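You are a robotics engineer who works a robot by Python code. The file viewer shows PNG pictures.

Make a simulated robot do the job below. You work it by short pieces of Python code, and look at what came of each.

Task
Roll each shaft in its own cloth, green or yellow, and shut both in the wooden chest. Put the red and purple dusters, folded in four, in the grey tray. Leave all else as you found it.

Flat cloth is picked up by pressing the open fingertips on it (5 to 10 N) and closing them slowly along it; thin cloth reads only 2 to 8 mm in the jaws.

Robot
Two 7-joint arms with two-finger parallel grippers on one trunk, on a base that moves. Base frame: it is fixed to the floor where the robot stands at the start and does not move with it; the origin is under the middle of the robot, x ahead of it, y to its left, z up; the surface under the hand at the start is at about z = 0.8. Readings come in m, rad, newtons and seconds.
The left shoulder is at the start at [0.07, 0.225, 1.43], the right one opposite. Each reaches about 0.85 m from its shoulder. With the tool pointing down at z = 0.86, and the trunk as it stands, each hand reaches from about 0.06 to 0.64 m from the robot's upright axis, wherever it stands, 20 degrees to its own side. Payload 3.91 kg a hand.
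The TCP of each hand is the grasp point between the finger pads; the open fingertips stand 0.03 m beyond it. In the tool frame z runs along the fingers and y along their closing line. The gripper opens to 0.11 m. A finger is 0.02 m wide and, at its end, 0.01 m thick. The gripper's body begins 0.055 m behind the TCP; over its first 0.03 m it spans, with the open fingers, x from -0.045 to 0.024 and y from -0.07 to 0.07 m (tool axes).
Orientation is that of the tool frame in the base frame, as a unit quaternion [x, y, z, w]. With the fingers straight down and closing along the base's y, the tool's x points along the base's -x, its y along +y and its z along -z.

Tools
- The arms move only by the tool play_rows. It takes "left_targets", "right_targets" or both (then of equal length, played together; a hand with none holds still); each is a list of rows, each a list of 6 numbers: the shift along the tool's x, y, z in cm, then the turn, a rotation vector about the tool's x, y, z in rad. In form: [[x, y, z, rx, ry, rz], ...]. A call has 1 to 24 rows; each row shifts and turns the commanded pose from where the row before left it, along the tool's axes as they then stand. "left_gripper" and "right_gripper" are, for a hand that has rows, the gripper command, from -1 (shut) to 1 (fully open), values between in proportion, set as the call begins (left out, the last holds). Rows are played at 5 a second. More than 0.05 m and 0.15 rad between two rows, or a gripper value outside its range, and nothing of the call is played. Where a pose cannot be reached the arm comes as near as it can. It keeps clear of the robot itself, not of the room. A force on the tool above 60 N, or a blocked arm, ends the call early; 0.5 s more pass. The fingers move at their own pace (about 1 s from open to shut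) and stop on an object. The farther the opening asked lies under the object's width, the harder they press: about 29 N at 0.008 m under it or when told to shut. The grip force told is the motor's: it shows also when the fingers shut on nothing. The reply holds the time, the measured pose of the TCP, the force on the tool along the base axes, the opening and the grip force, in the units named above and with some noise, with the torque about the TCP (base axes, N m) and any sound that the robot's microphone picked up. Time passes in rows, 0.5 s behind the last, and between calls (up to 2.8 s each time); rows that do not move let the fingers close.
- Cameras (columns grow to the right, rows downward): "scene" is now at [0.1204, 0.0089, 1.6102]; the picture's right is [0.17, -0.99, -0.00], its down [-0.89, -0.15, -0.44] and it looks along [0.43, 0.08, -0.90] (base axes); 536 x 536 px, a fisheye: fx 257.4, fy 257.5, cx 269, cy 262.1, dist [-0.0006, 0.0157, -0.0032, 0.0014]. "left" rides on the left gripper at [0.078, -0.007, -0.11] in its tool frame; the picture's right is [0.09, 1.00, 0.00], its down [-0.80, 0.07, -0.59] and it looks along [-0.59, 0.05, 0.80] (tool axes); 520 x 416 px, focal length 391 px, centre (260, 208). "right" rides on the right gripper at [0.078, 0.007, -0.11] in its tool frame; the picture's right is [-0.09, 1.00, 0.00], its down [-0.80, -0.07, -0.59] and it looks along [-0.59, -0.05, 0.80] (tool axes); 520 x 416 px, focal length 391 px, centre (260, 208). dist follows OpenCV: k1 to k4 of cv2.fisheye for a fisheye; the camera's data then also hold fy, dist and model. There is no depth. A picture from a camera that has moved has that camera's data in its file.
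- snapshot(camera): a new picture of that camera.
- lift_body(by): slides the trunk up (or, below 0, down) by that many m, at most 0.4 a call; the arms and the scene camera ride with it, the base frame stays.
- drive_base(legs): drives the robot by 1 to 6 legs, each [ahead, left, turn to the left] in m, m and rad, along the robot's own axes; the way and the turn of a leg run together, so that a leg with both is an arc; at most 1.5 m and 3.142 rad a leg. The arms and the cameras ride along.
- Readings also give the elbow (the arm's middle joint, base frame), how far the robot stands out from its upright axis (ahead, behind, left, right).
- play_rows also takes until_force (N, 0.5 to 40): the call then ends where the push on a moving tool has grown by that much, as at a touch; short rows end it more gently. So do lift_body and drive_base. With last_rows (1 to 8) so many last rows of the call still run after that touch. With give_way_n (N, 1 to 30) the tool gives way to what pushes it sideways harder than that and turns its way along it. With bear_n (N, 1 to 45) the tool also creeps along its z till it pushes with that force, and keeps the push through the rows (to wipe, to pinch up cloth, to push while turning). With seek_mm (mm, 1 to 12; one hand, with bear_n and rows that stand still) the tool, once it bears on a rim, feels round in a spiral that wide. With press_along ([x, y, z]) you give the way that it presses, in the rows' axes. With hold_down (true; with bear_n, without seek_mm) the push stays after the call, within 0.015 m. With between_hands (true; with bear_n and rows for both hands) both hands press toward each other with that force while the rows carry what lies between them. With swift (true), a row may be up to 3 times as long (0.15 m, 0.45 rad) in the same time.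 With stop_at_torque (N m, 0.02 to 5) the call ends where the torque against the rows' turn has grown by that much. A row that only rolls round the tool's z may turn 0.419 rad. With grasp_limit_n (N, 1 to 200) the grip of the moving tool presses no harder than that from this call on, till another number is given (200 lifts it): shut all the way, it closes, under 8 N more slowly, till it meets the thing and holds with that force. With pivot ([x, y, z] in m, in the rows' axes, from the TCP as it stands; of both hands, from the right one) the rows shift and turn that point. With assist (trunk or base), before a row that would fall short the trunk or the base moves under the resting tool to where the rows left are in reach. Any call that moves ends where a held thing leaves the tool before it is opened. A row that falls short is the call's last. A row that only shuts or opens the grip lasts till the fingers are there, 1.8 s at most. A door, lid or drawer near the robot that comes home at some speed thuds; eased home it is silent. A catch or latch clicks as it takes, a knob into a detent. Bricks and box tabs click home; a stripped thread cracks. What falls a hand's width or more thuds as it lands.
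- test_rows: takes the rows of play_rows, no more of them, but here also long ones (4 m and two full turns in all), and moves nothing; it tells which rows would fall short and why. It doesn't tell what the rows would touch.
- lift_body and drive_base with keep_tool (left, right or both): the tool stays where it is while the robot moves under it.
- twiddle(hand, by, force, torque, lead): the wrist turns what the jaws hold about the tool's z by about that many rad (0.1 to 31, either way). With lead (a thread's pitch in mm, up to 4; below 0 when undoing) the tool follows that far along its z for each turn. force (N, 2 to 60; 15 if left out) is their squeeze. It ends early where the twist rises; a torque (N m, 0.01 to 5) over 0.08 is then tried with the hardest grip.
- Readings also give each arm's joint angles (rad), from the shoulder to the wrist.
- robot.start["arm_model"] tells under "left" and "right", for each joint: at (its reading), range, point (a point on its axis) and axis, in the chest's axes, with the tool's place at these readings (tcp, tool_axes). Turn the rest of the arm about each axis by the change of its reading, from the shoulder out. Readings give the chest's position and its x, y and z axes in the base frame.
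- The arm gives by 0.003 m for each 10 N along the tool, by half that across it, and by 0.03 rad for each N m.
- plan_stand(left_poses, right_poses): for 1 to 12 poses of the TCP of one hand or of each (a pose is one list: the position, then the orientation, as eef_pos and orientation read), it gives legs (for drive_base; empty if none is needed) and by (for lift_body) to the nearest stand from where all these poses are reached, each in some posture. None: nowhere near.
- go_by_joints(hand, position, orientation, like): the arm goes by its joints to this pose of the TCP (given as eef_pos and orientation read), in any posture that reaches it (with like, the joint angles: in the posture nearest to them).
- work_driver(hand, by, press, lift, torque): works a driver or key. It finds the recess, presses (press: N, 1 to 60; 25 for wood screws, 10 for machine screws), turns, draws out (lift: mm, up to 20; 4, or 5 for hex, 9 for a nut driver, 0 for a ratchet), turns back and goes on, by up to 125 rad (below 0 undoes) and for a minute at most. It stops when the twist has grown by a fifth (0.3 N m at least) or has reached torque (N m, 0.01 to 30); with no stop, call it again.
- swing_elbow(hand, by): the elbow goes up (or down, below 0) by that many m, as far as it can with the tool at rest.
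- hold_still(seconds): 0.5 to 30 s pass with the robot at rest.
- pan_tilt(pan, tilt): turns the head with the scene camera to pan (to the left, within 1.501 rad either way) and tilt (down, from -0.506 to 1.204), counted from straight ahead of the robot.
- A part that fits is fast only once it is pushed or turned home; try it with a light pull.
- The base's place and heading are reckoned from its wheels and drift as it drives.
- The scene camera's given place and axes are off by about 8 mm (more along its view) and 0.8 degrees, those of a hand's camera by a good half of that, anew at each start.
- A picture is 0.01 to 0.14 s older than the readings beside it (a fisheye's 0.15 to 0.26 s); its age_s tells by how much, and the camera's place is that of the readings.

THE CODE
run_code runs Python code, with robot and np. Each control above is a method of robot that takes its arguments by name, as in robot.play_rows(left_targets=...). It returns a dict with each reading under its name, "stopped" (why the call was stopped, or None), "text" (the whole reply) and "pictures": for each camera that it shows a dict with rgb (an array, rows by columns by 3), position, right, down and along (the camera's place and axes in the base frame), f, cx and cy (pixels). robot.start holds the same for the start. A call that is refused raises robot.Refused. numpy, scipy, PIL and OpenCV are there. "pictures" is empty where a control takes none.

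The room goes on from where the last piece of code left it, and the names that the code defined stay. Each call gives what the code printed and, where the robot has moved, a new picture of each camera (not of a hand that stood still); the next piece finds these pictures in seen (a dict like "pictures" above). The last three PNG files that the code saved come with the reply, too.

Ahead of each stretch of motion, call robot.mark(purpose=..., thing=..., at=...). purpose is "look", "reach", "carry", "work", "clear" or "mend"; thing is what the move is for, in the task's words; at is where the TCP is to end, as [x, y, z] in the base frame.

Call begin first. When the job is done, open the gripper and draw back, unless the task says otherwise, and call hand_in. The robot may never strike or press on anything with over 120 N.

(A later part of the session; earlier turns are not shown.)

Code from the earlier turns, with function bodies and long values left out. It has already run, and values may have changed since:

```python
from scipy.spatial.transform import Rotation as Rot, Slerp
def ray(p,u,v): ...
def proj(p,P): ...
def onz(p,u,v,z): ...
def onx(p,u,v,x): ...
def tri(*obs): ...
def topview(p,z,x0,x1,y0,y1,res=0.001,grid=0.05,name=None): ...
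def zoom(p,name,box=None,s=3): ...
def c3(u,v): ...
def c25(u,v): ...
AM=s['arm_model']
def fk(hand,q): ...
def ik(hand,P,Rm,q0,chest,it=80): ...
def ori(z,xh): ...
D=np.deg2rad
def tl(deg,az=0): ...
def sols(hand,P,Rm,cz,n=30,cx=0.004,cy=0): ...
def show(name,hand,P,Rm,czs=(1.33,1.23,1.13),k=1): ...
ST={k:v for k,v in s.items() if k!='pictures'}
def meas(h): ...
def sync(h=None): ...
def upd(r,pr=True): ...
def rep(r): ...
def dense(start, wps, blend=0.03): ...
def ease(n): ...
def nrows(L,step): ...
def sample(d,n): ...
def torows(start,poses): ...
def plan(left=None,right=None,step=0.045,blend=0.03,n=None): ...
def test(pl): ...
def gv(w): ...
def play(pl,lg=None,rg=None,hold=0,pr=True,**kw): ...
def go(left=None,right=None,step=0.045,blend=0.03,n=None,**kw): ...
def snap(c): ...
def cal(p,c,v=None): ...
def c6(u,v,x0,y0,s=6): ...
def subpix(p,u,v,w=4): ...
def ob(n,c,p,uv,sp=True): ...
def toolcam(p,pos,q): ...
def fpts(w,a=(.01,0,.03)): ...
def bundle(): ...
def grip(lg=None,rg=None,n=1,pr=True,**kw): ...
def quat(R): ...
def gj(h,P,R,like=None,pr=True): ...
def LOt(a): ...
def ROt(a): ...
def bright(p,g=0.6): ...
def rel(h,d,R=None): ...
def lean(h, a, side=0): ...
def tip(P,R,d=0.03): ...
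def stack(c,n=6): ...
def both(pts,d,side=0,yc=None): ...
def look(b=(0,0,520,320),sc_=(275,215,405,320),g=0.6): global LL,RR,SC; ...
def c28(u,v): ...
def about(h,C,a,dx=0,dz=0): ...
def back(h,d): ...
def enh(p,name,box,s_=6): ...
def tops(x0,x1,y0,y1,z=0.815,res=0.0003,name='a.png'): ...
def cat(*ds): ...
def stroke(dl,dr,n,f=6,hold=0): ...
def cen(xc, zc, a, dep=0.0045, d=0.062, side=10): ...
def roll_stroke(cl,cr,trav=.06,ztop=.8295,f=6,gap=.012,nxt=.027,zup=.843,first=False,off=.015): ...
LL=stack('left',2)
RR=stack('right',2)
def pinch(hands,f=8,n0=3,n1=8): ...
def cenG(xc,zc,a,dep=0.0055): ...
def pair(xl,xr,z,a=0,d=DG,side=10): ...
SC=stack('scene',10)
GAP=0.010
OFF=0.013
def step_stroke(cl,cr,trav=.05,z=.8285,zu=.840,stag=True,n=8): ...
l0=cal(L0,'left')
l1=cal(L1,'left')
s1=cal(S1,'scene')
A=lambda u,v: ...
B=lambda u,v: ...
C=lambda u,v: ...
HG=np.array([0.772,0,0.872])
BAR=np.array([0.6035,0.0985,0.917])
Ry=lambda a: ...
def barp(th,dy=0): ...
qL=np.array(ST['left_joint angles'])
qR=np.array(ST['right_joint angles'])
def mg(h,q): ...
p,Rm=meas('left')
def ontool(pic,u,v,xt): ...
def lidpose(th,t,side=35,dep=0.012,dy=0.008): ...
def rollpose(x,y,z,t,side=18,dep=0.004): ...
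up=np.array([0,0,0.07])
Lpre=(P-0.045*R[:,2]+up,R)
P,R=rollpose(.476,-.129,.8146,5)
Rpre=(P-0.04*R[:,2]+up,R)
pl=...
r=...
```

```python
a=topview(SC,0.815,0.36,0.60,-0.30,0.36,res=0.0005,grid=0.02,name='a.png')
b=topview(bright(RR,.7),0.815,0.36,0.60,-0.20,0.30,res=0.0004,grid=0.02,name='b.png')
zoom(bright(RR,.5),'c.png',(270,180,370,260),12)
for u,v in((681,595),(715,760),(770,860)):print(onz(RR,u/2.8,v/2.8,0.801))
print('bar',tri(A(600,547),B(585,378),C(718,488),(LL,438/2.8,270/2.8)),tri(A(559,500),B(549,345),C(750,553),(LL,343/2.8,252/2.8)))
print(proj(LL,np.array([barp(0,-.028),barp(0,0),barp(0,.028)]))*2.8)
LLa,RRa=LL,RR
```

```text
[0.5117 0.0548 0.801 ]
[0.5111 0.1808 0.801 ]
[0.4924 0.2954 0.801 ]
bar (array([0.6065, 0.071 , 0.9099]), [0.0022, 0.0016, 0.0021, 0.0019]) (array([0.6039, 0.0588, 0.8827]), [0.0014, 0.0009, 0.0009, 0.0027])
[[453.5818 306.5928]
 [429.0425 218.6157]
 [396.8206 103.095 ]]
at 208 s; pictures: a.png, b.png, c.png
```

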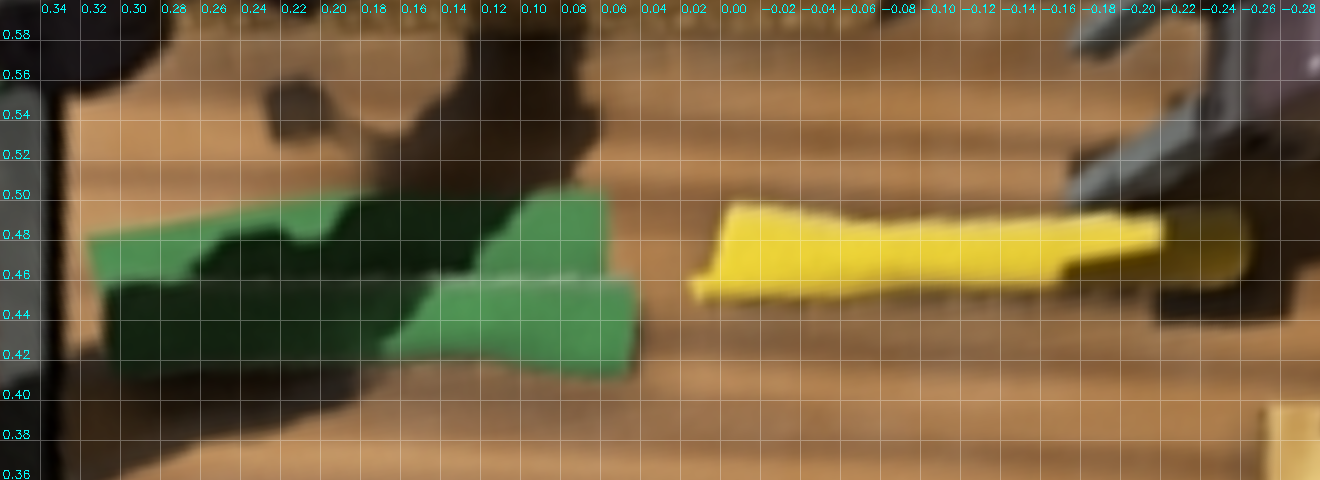

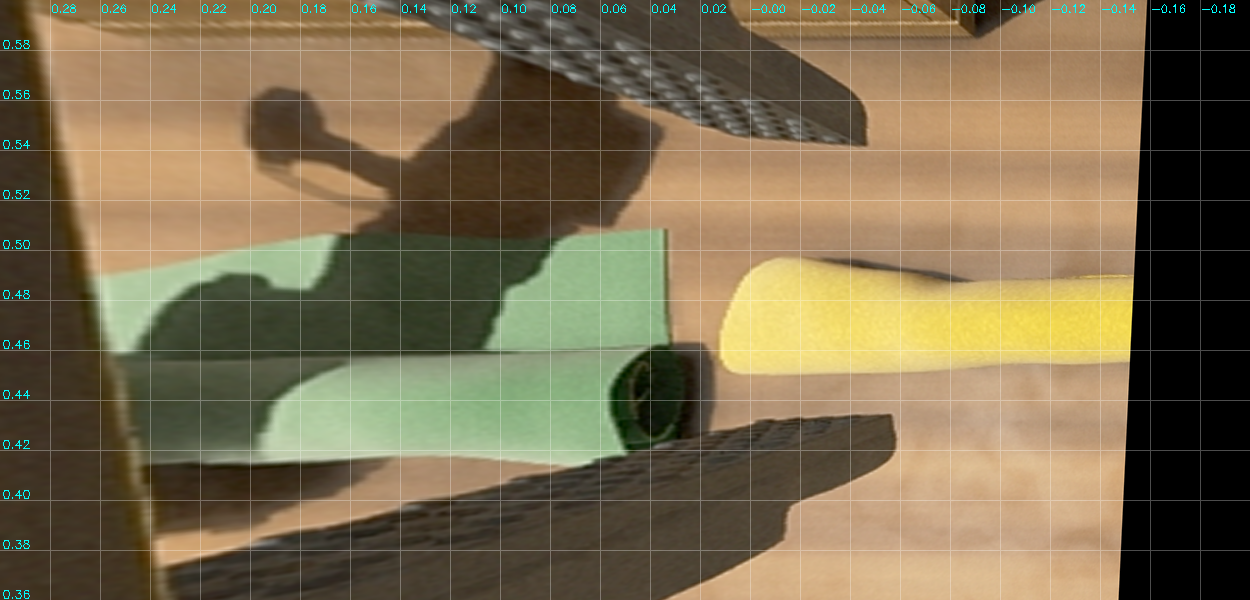

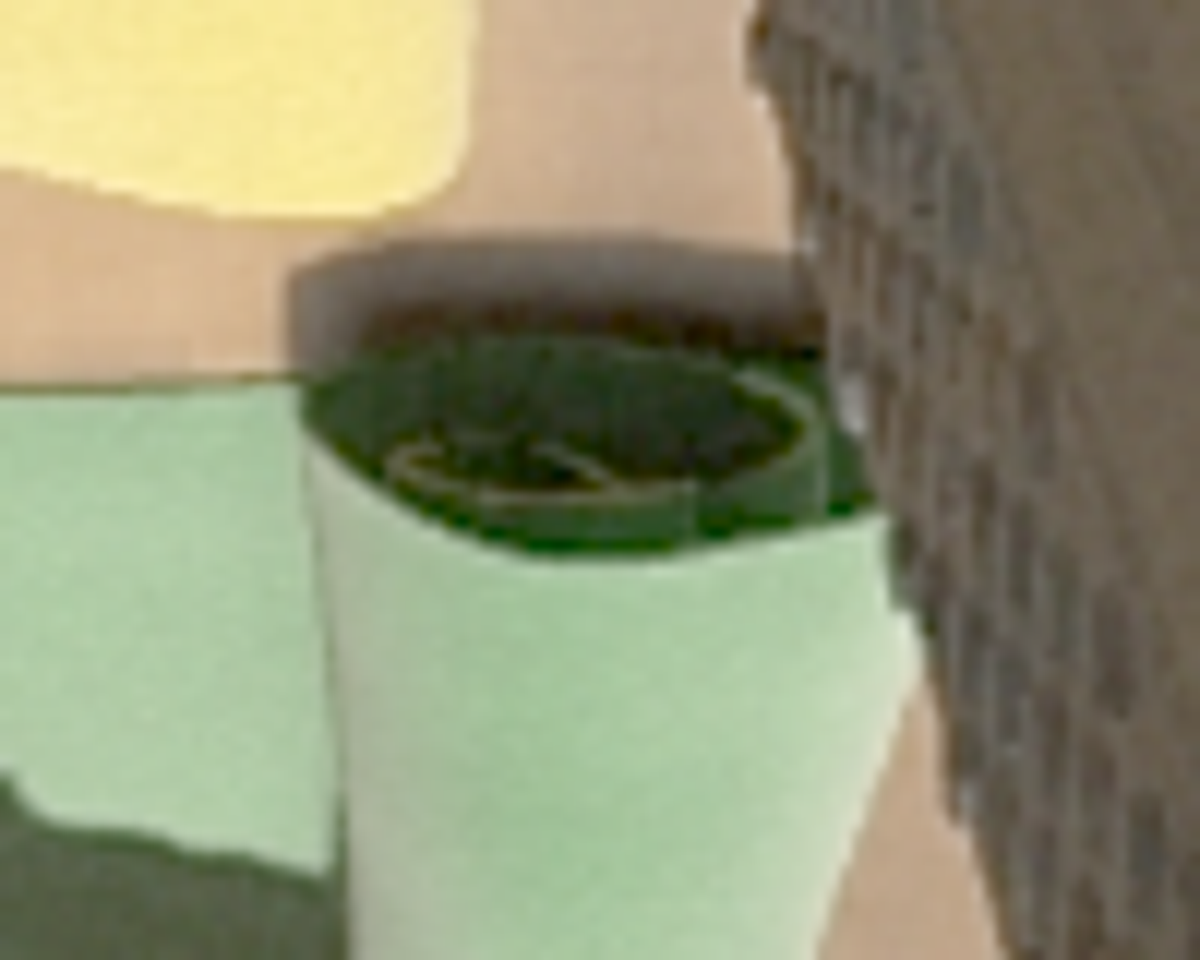

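```python
c=0.442
w=cat(pair(c-OFF,c-OFF,0.86),pair(c-OFF,c-OFF,0.836))
pl=plan(left=[(np.array([0.48,0.22,0.97]),lean('left',-22,18))]+w['left'],right=[(np.array([0.44,0.05,0.925]),lean('right',0,12))]+w['right'],blend=0.025,step=0.04)
for h in pl: pl[h]+=[pair(c-OFF,c-OFF,z)[h][0] for z in(0.831,0.8285)]
r=test(pl)
if 'every row' in r['text']:
    robot.mark(purpose='mend',thing='steel shaft in green cloth',at=[c-OFF,0.248,0.858])
    r=play(pl,lg=GAP,rg=GAP)
    look(sc_=None);tops(0.38,0.56,0.02,0.34,z=0.815,name='c.png')
```

```text
test: every row is in reach
t 211.7 stopped None chest [0.0035, 0.1023, 1.2842]
  left [0.4291 0.2493 0.8596] z [ 0.003 -0.177 -0.984] x [-0.    0.98 -0.18] F [-0.7, -0.3, 9.6] w 0.0093 g 0.1 err mm [0.1 1.1 1.6] q [ 1.28  0.79 -1.75  1.77 -1.08 -0.17  0.92]
  right [0.4293 0.107  0.8595] z [ 0.013  0.176 -0.984] x [-0.   -0.98 -0.18] F [-0.2, -2.1, 9.9] w 0.0103 g 0.0 err mm [0.3 1.2 1.5] q [ 1.45  0.29 -1.97  1.61 -0.97 -0.1   1.3 ]
  >> left joints allow a turn about the tool's z of: [4.189, -2.094] | right joints allow a turn about the tool's z of: [1.92, -4.712]
at 212 s; pictures: scene, right, left, a.png, b.png, c.png
```

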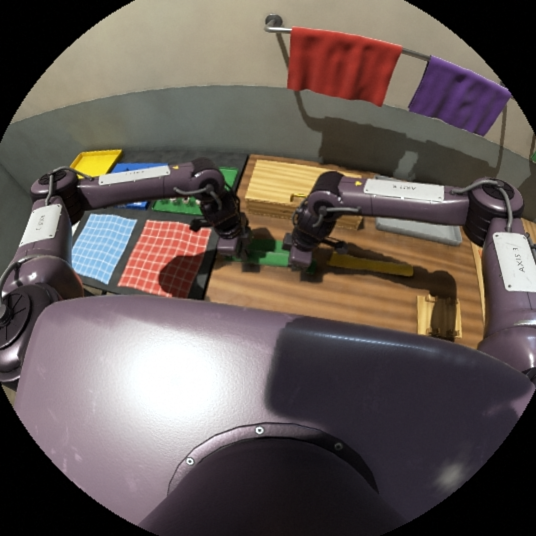

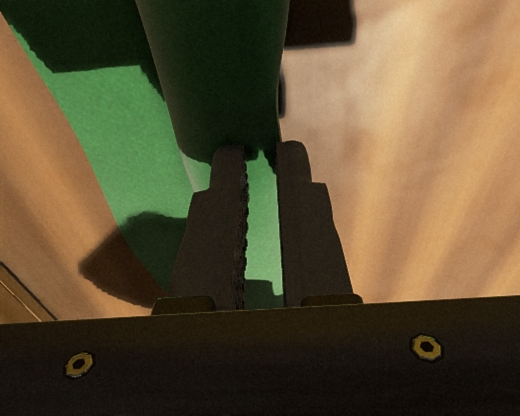

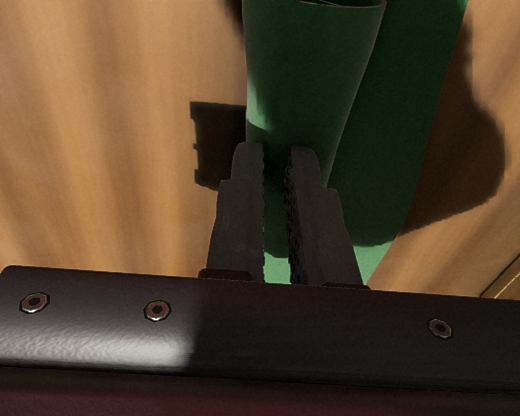

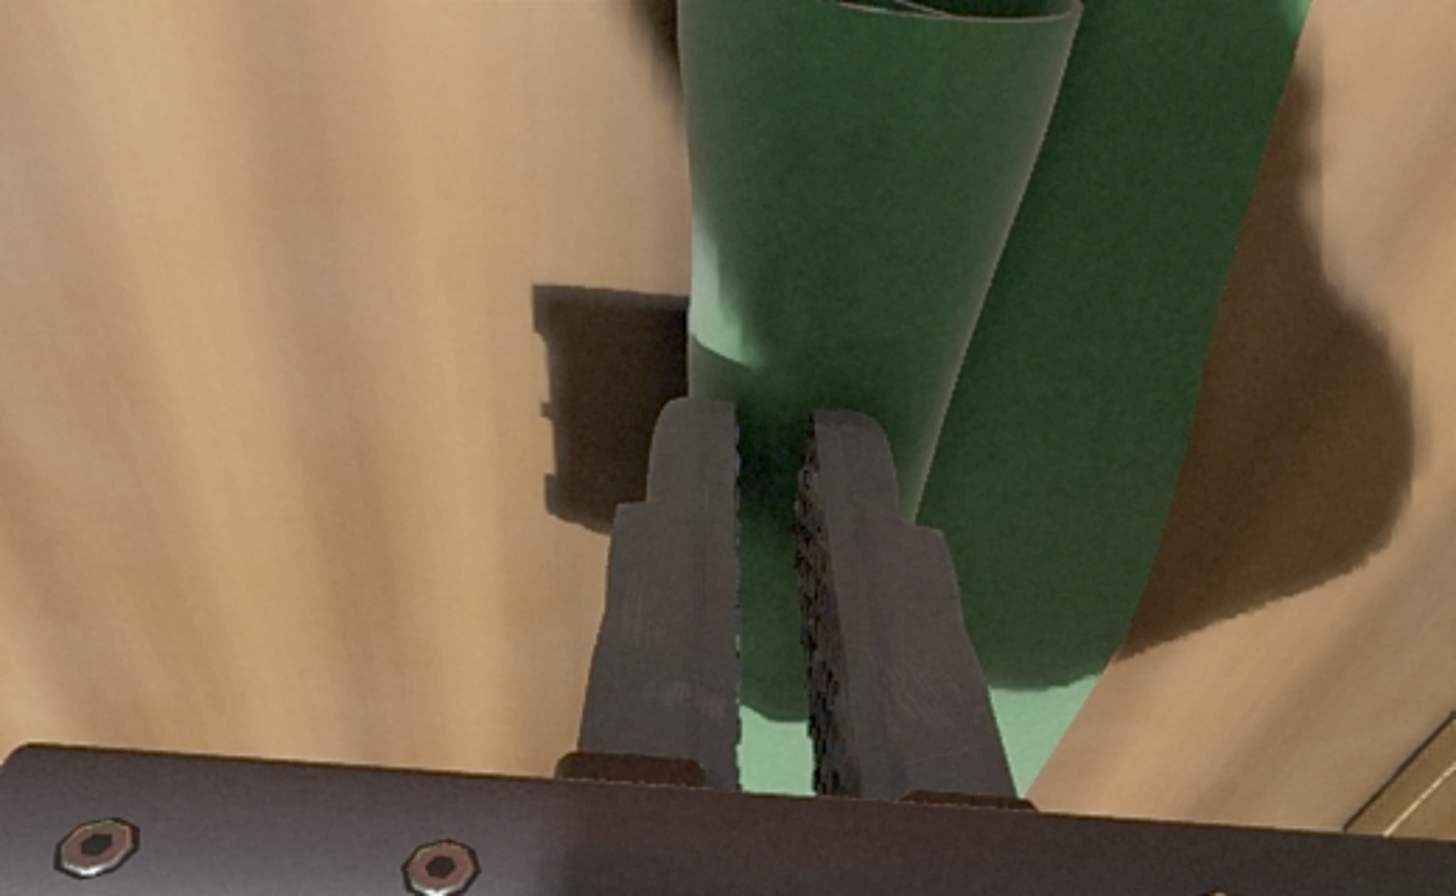

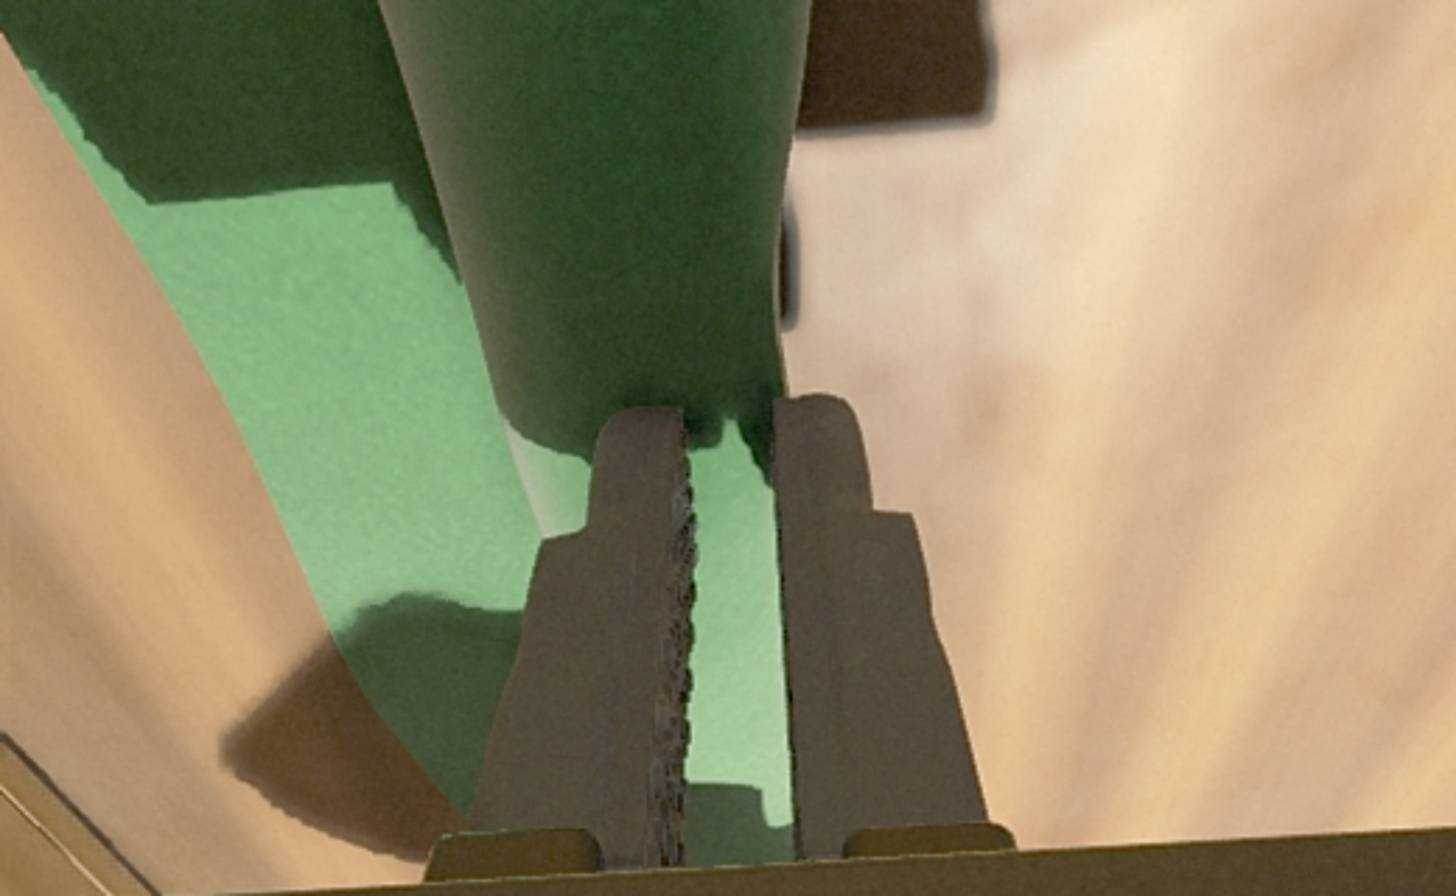

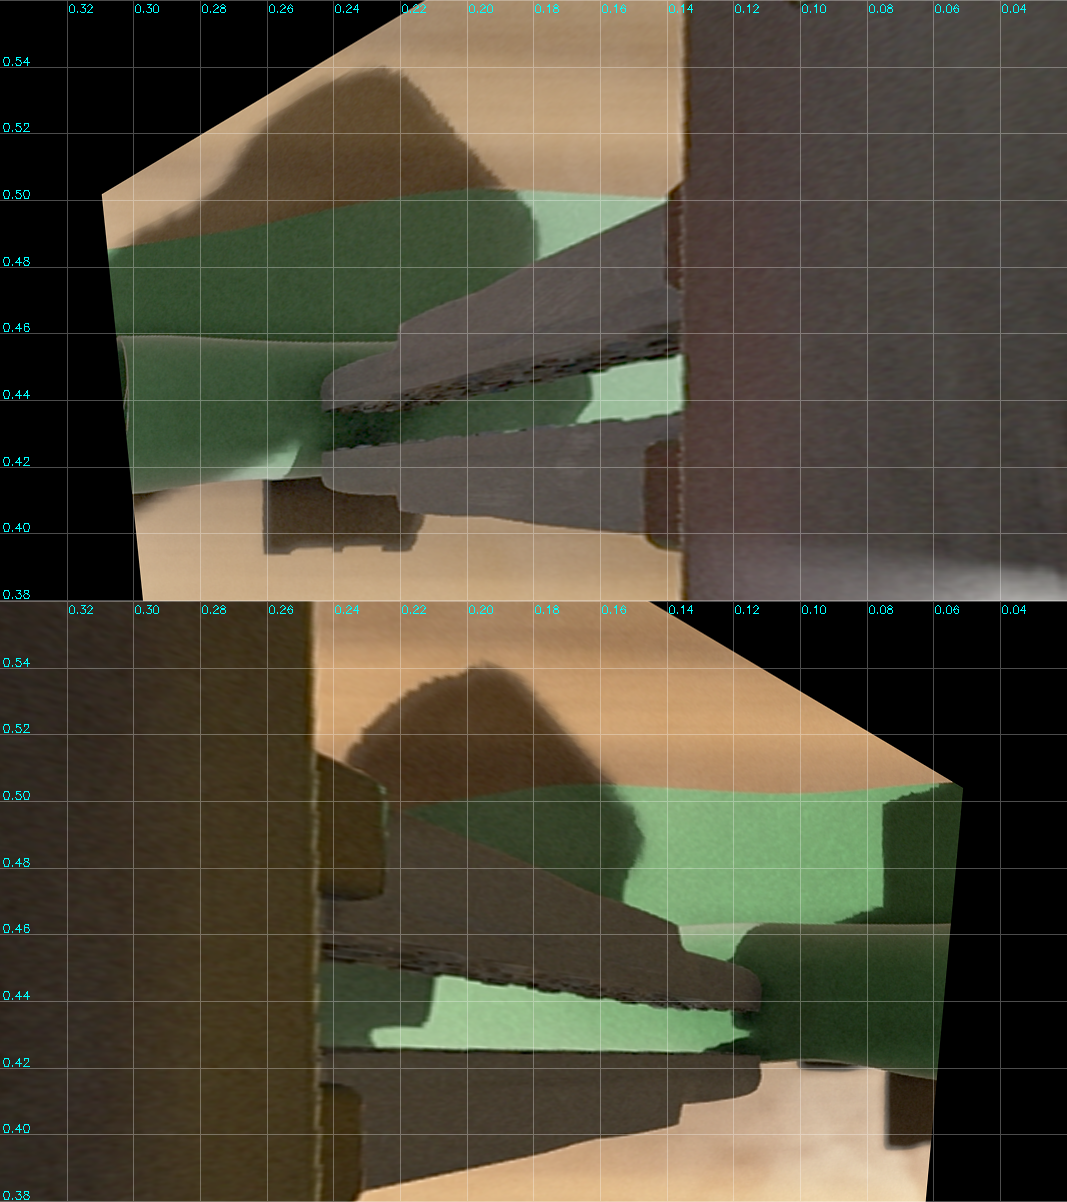

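```python
robot.mark(purpose='mend',thing='steel shaft in green cloth',at=[0.505,0.248,0.86])
r=go(**pair(c-OFF+.051,c-OFF+.053,0.8288),n=8,pr=False)
if not r['stopped']: r=step_stroke(0.466,0.469,trav=.052,z=.8293)
look(sc_=None);tops(0.42,0.62,0.02,0.34,z=0.815,name='c.png')
```

```text
t 217.7 stopped None chest [0.0038, 0.1026, 1.2831]
  left [0.5053 0.2495 0.8608] z [-0.001 -0.176 -0.984] x [-0.    0.98 -0.18] F [-3.3, -0.7, 8.8] w 0.0093 g 0.1 err mm [0.3 1.3 2. ] q [ 1.33  0.63 -1.74  1.45 -1.11 -0.04  0.8 ]
  right [0.5083 0.1081 0.8609] z [ 0.     0.177 -0.984] x [-0.   -0.98 -0.18] F [-0.2, -0.4, 10.5] w 0.0097 g 0.0 err mm [0.3 2.3 2.1] q [ 1.46  0.18 -1.97  1.27 -0.98  0.09  1.13]
  >> left joints allow a turn about the tool's z of: [4.189, -2.443] | right joints allow a turn about the tool's z of: [2.269, -4.538]
at 218 s; pictures: scene, right, left, a.png, b.png, c.png
```

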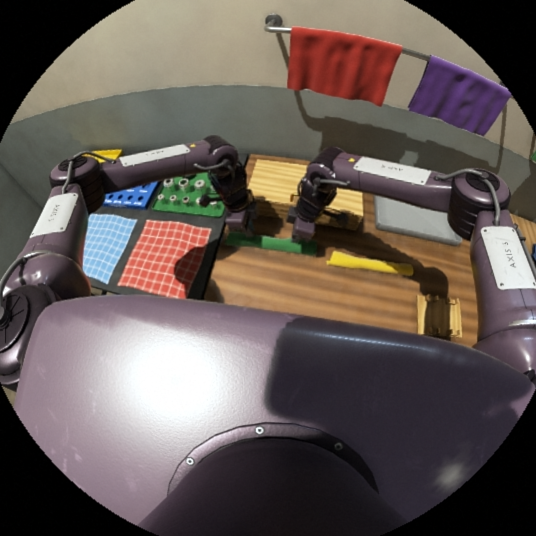

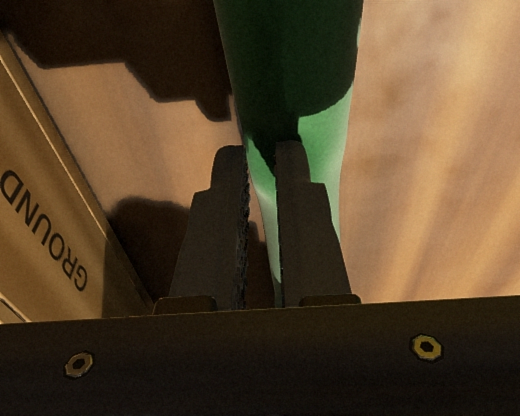

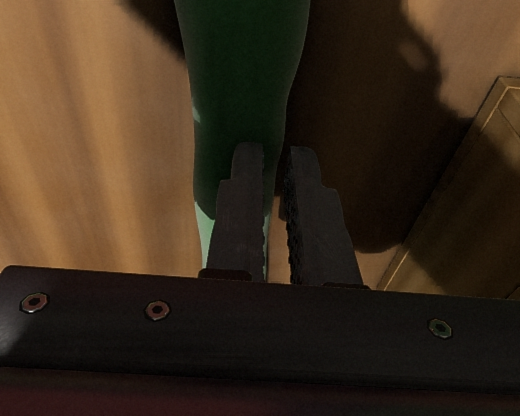

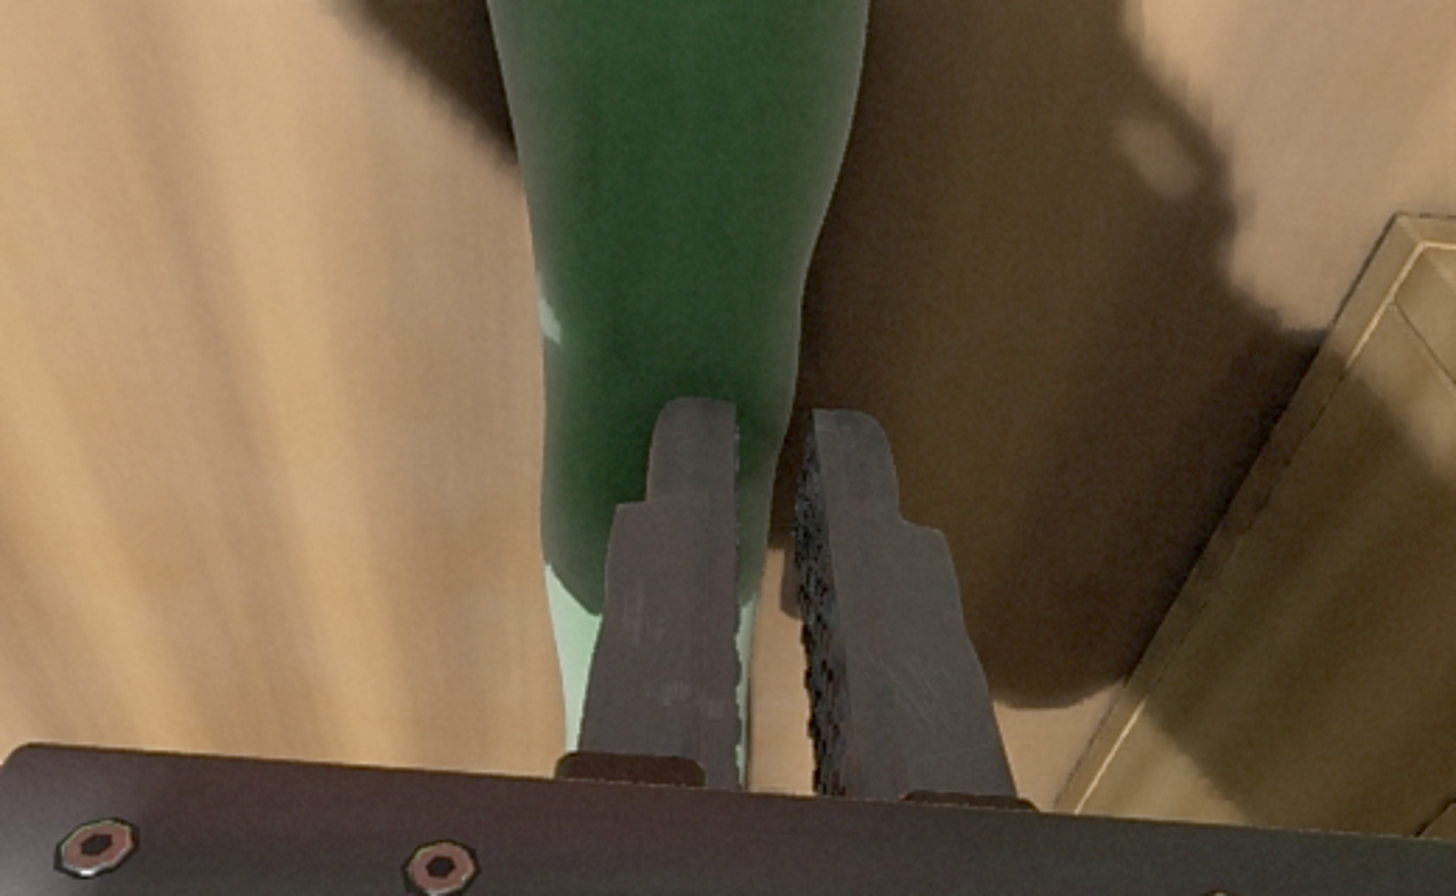

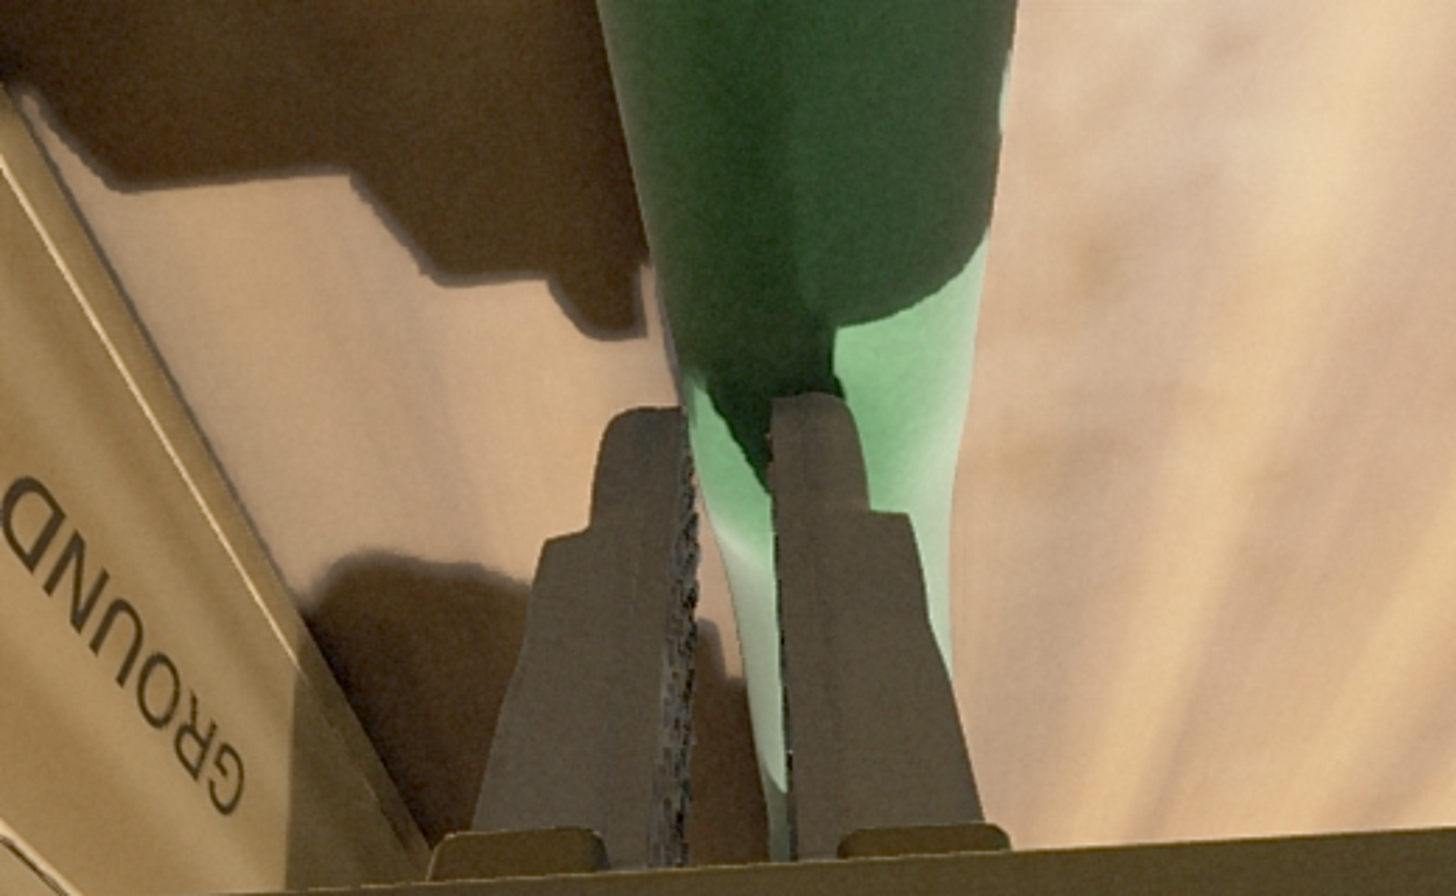

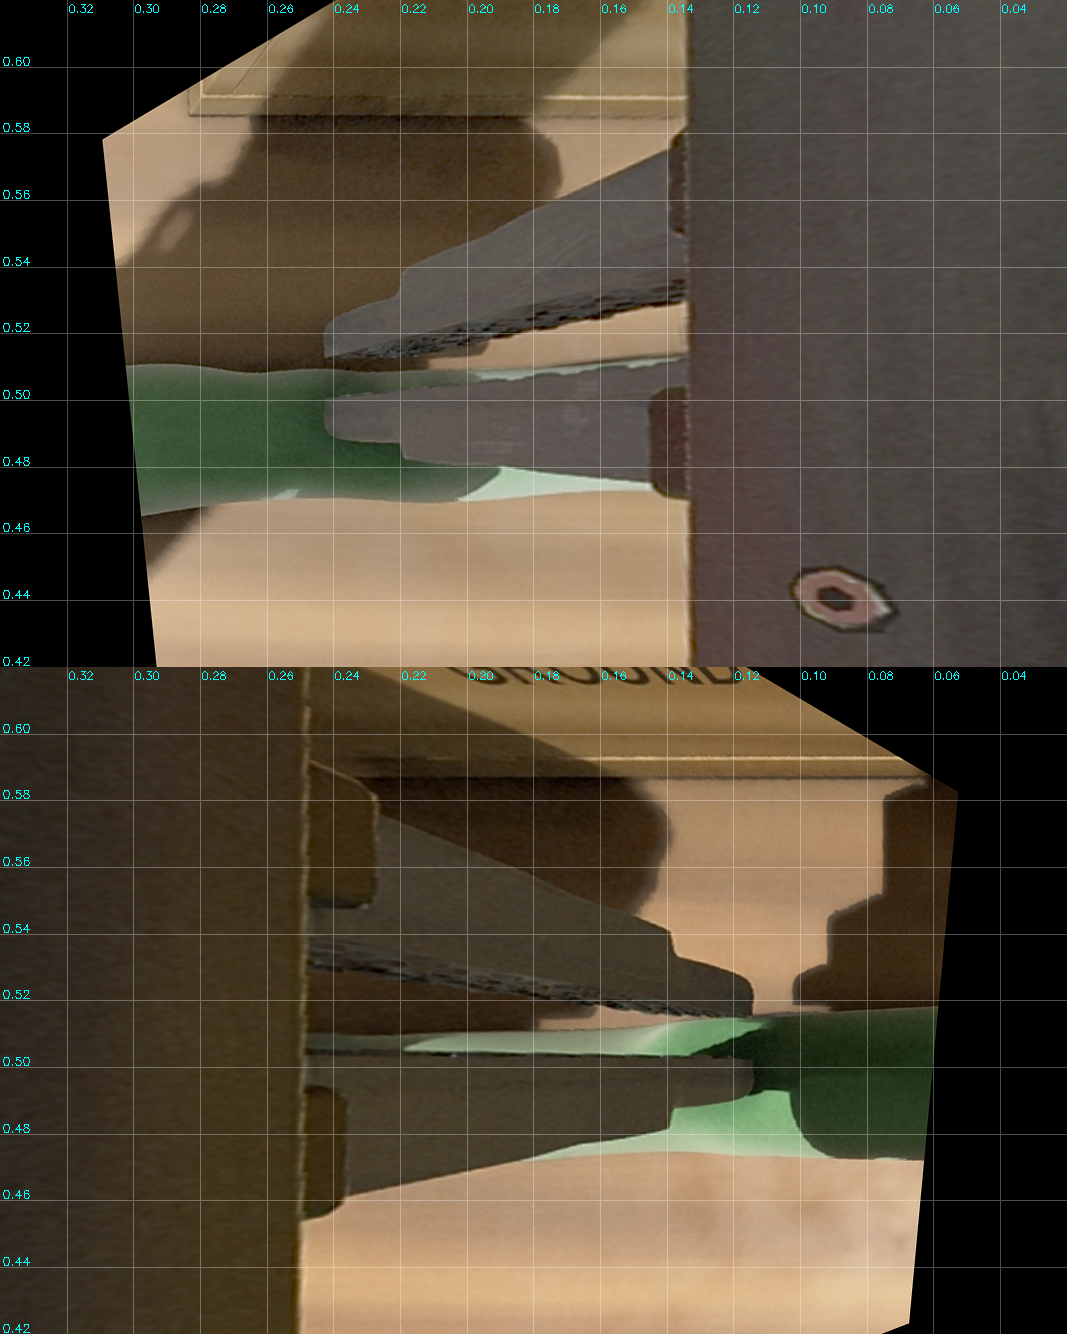

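```python
robot.mark(purpose='mend',thing='steel shaft in green cloth',at=[0.524,0.248,0.86])
r=step_stroke(0.491,0.494,trav=.045,z=.8298,n=7)
look(sc_=None);tops(0.42,0.62,0.02,0.34,z=0.815,name='c.png')
G=rollpose(0.516,0.175,0.816,8)
pl=plan(right=[rel('right',[-.003,0,0.02]),(G[0]-0.04*G[1][:,2],G[1]),G],blend=0.01,step=0.03)
r=test(pl)
```

```text
t 221.6 stopped None chest [0.0055, 0.1026, 1.2821]
  left [0.5234 0.2494 0.8593] z [-0.001 -0.176 -0.984] x [-0.    0.98 -0.18] F [-0.5, -0.8, 5.8] w 0.0092 g 0.0 err mm [ 0.4  1.2 -0. ] q [ 1.34  0.59 -1.76  1.38 -1.1  -0.    0.77]
  right [0.5263 0.108  0.8597] z [ 0.002  0.176 -0.984] x [-0.   -0.98 -0.18] F [0.2, -0.5, 5.0] w 0.0096 g 0.0 err mm [0.3 2.2 0.4] q [ 1.46  0.15 -1.98  1.19 -0.97  0.13  1.1 ]
  >> left joints allow a turn about the tool's z of: [4.189, -2.443] | right joints allow a turn about the tool's z of: [2.269, -4.538]
test: every row is in reach
at 222 s; pictures: scene, right, left, a.png, b.png, c.png
```

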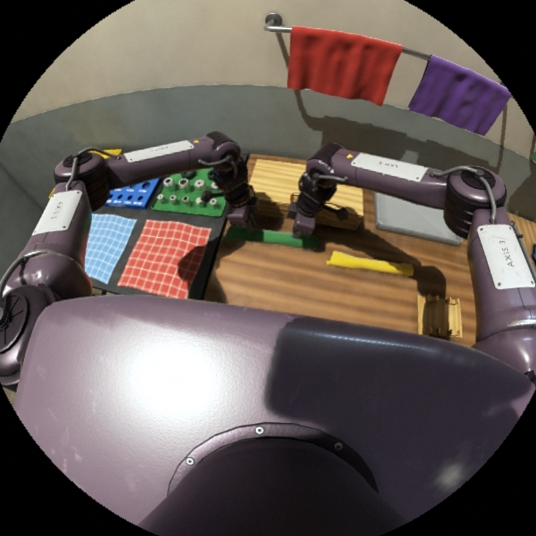

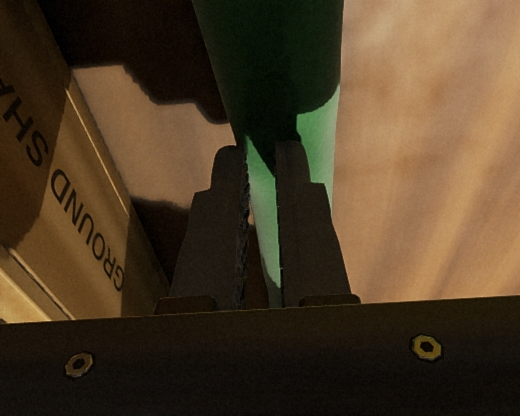

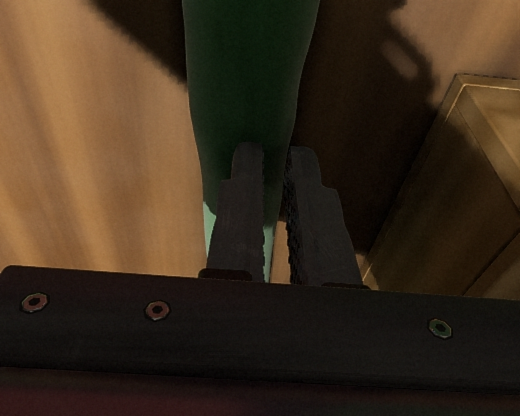

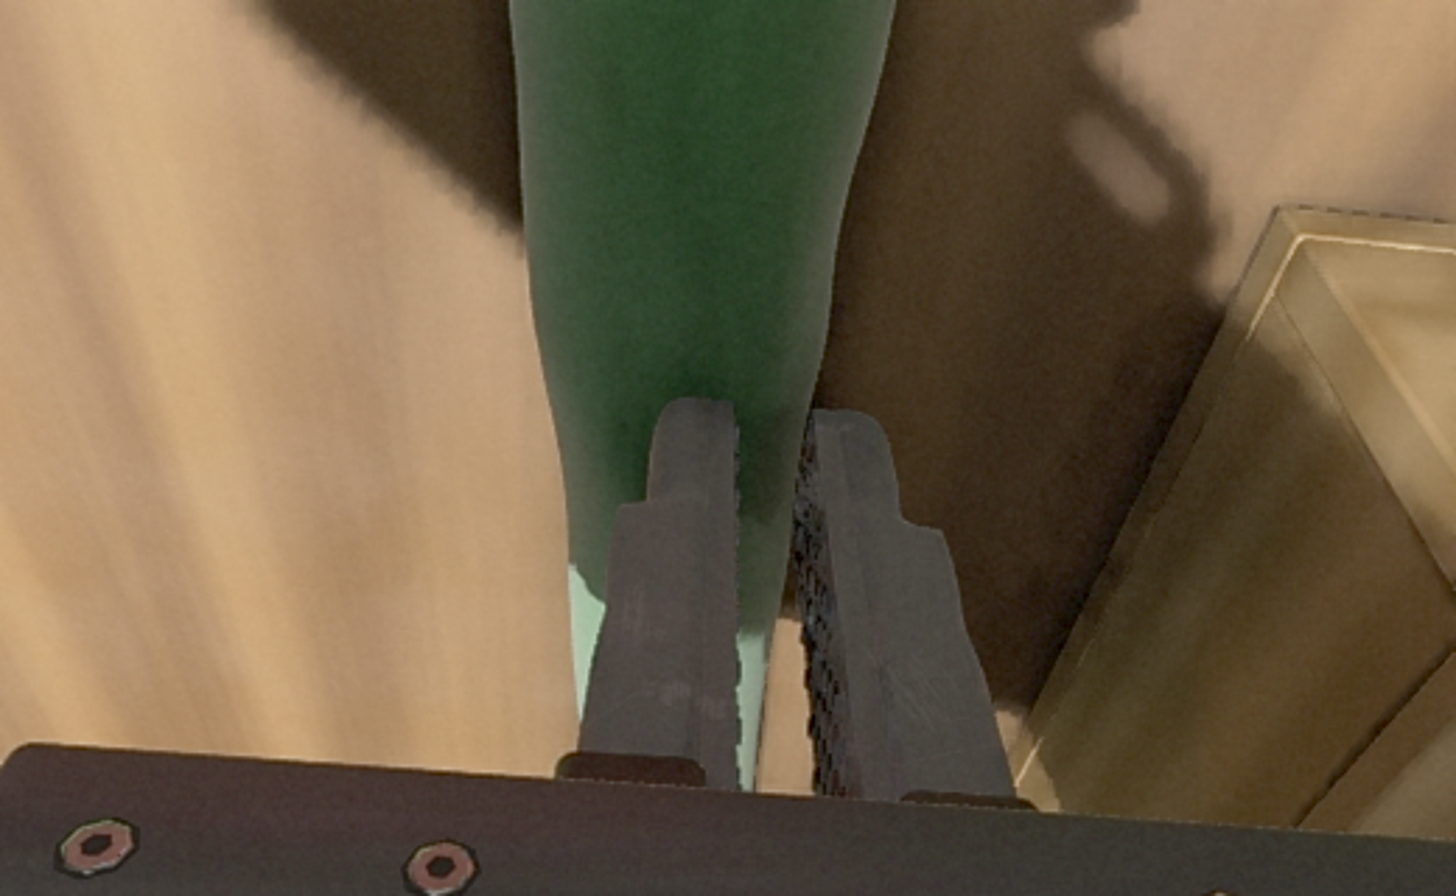

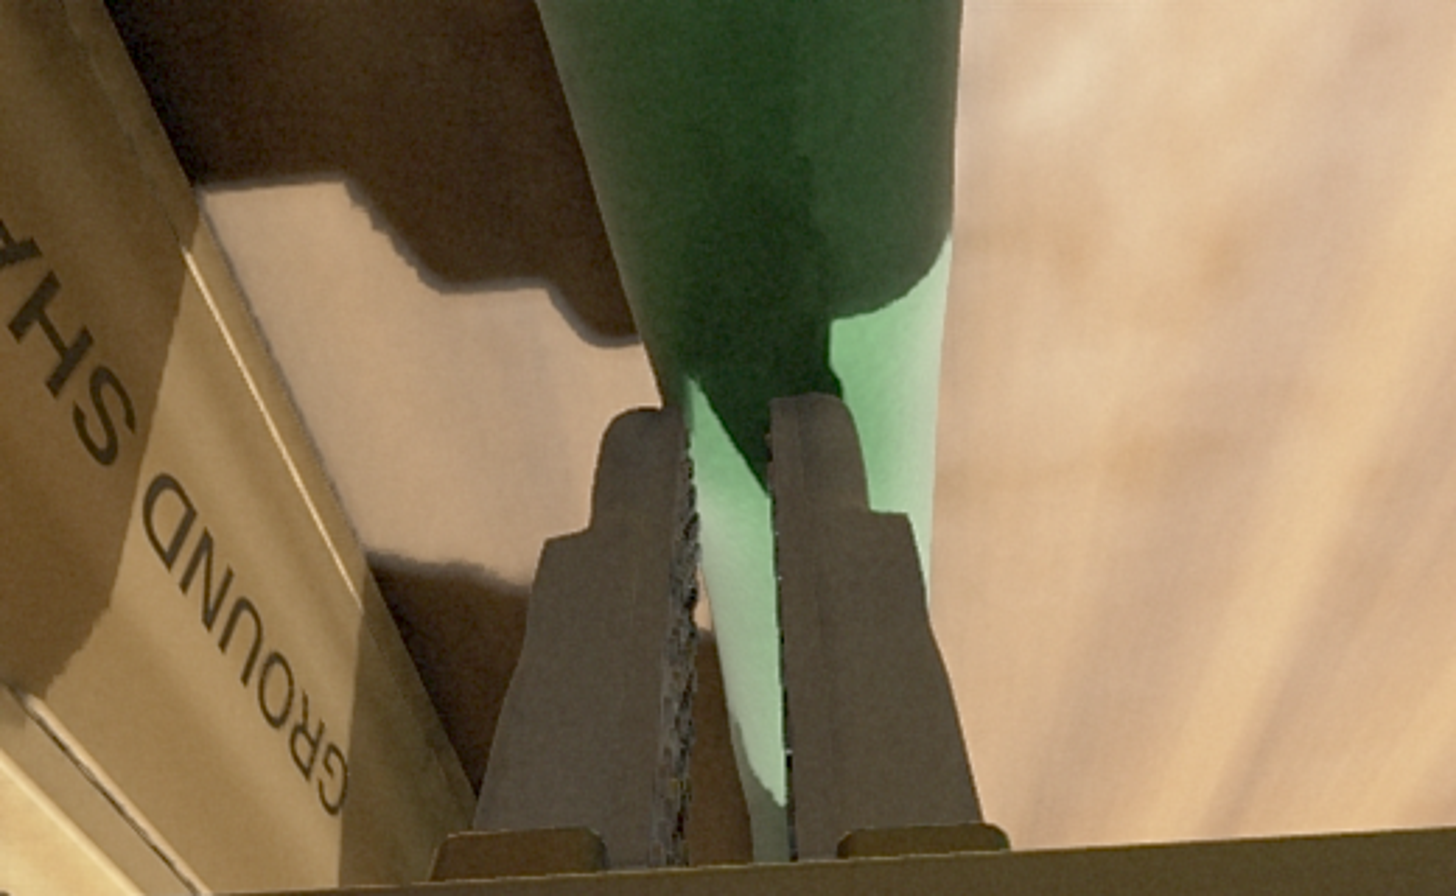

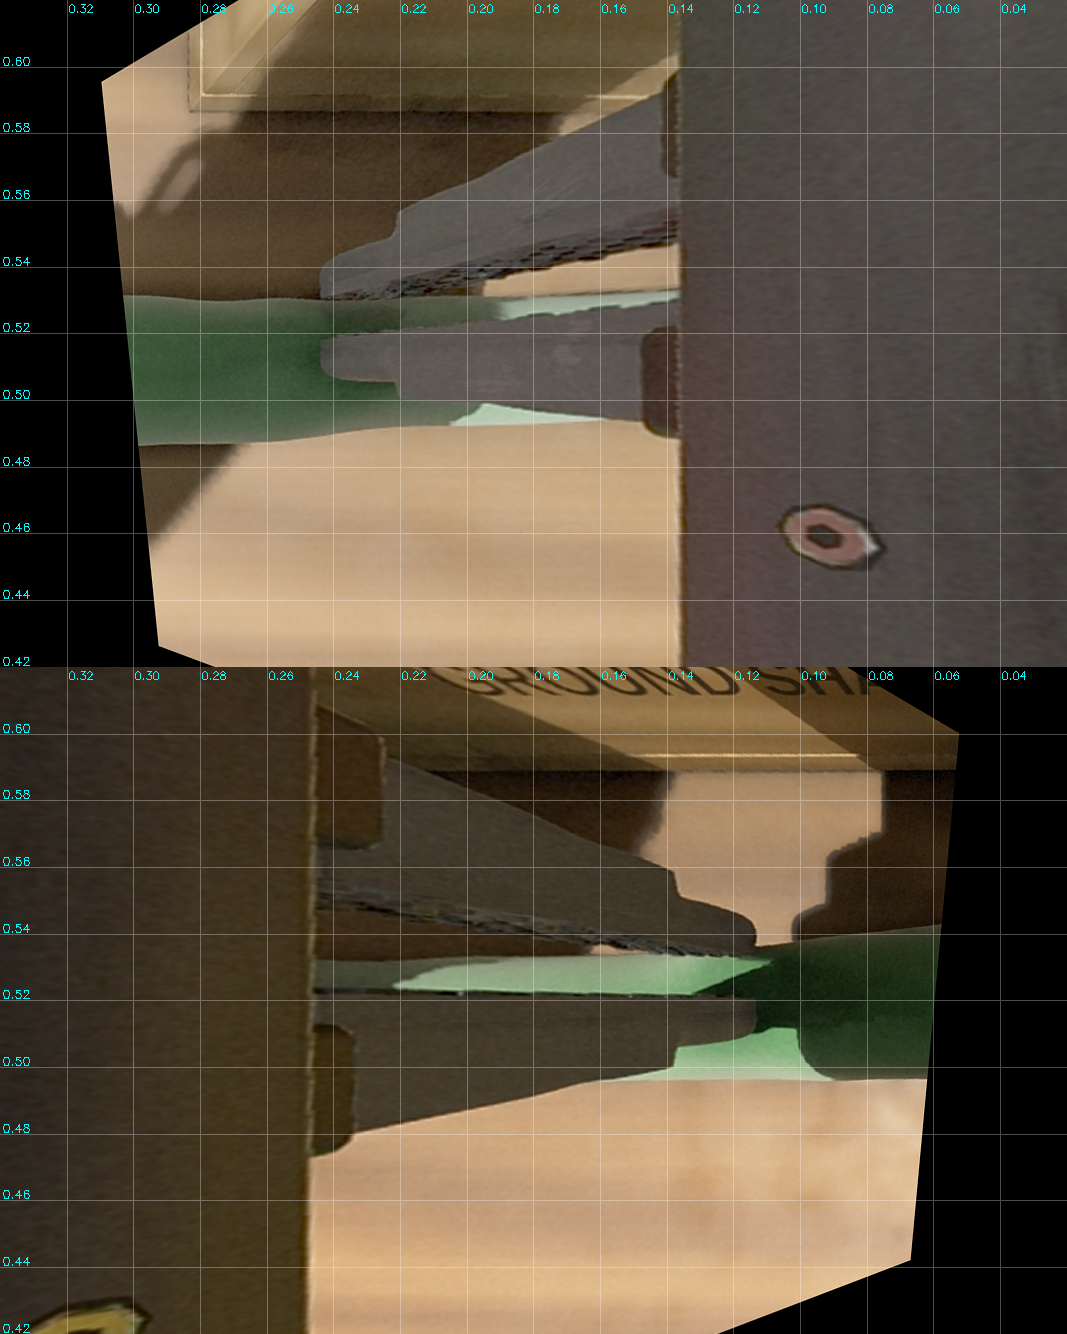

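```python
G=rollpose(0.514,0.176,0.8155,6,dep=0.0065)
robot.mark(purpose='reach',thing='steel shaft in green cloth',at=[float(v) for v in G[0]])
pl=plan(right=[rel('right',[-.004,0.004,0.018]),(G[0]-0.036*G[1][:,2],G[1])],blend=0.01,n=5)
r=play({'right':pl['right'][:1]},pr=False)
r=play({'right':pl['right'][1:]},rg=0.053,pr=False)
r=go(right=[G],n=4)
if not r['stopped']:
    r=grip(rg=0.0)
look(sc_=None)
```

```text
t 224.9 stopped None chest [0.0058, 0.1027, 1.2843]
  left [0.5232 0.2495 0.8591] z [ 0.    -0.175 -0.985] x [ 0.    0.98 -0.17] F [0.1, -1.1, 4.9] w 0.0092 g 0.0 err mm [ 0.2  1.3 -0.2] q [ 1.34  0.59 -1.76  1.37 -1.1  -0.    0.77]
  right [0.5118 0.1689 0.8352] z [ 0.102  0.309 -0.945] x [ 0.03 -0.95 -0.31] F [-1.4, -2.0, 0.1] w 0.0534 g 0.0 err mm [ 0.1  0.2 -2.5] q [ 1.36  0.12 -1.96  1.23 -0.78 -0.02  1.11]
  >> right joints allow a turn about the tool's z of: [3.142, -4.538]
t 226.0 stopped None chest [0.0056, 0.1027, 1.2842]
  left [0.5231 0.2497 0.859 ] z [-0.001 -0.173 -0.985] x [-0.    0.98 -0.17] F [0.0, -0.9, 5.6] w 0.0093 g 0.1 err mm [ 0.1  1.5 -0.3] q [ 1.34  0.59 -1.76  1.37 -1.1  -0.    0.77]
  right [0.5113 0.1688 0.8359] z [ 0.109  0.308 -0.945] x [ 0.04 -0.95 -0.31] F [-3.8, -1.0, 1.9] w 0.0293 g 29.1 err mm [-0.4  0.1 -1.8] q [ 1.37  0.12 -1.97  1.24 -0.78 -0.03  1.11]
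  >> right joints allow a turn about the tool's z of: [3.142, -4.538]
at 226 s; pictures: scene, right, a.png, b.png
```

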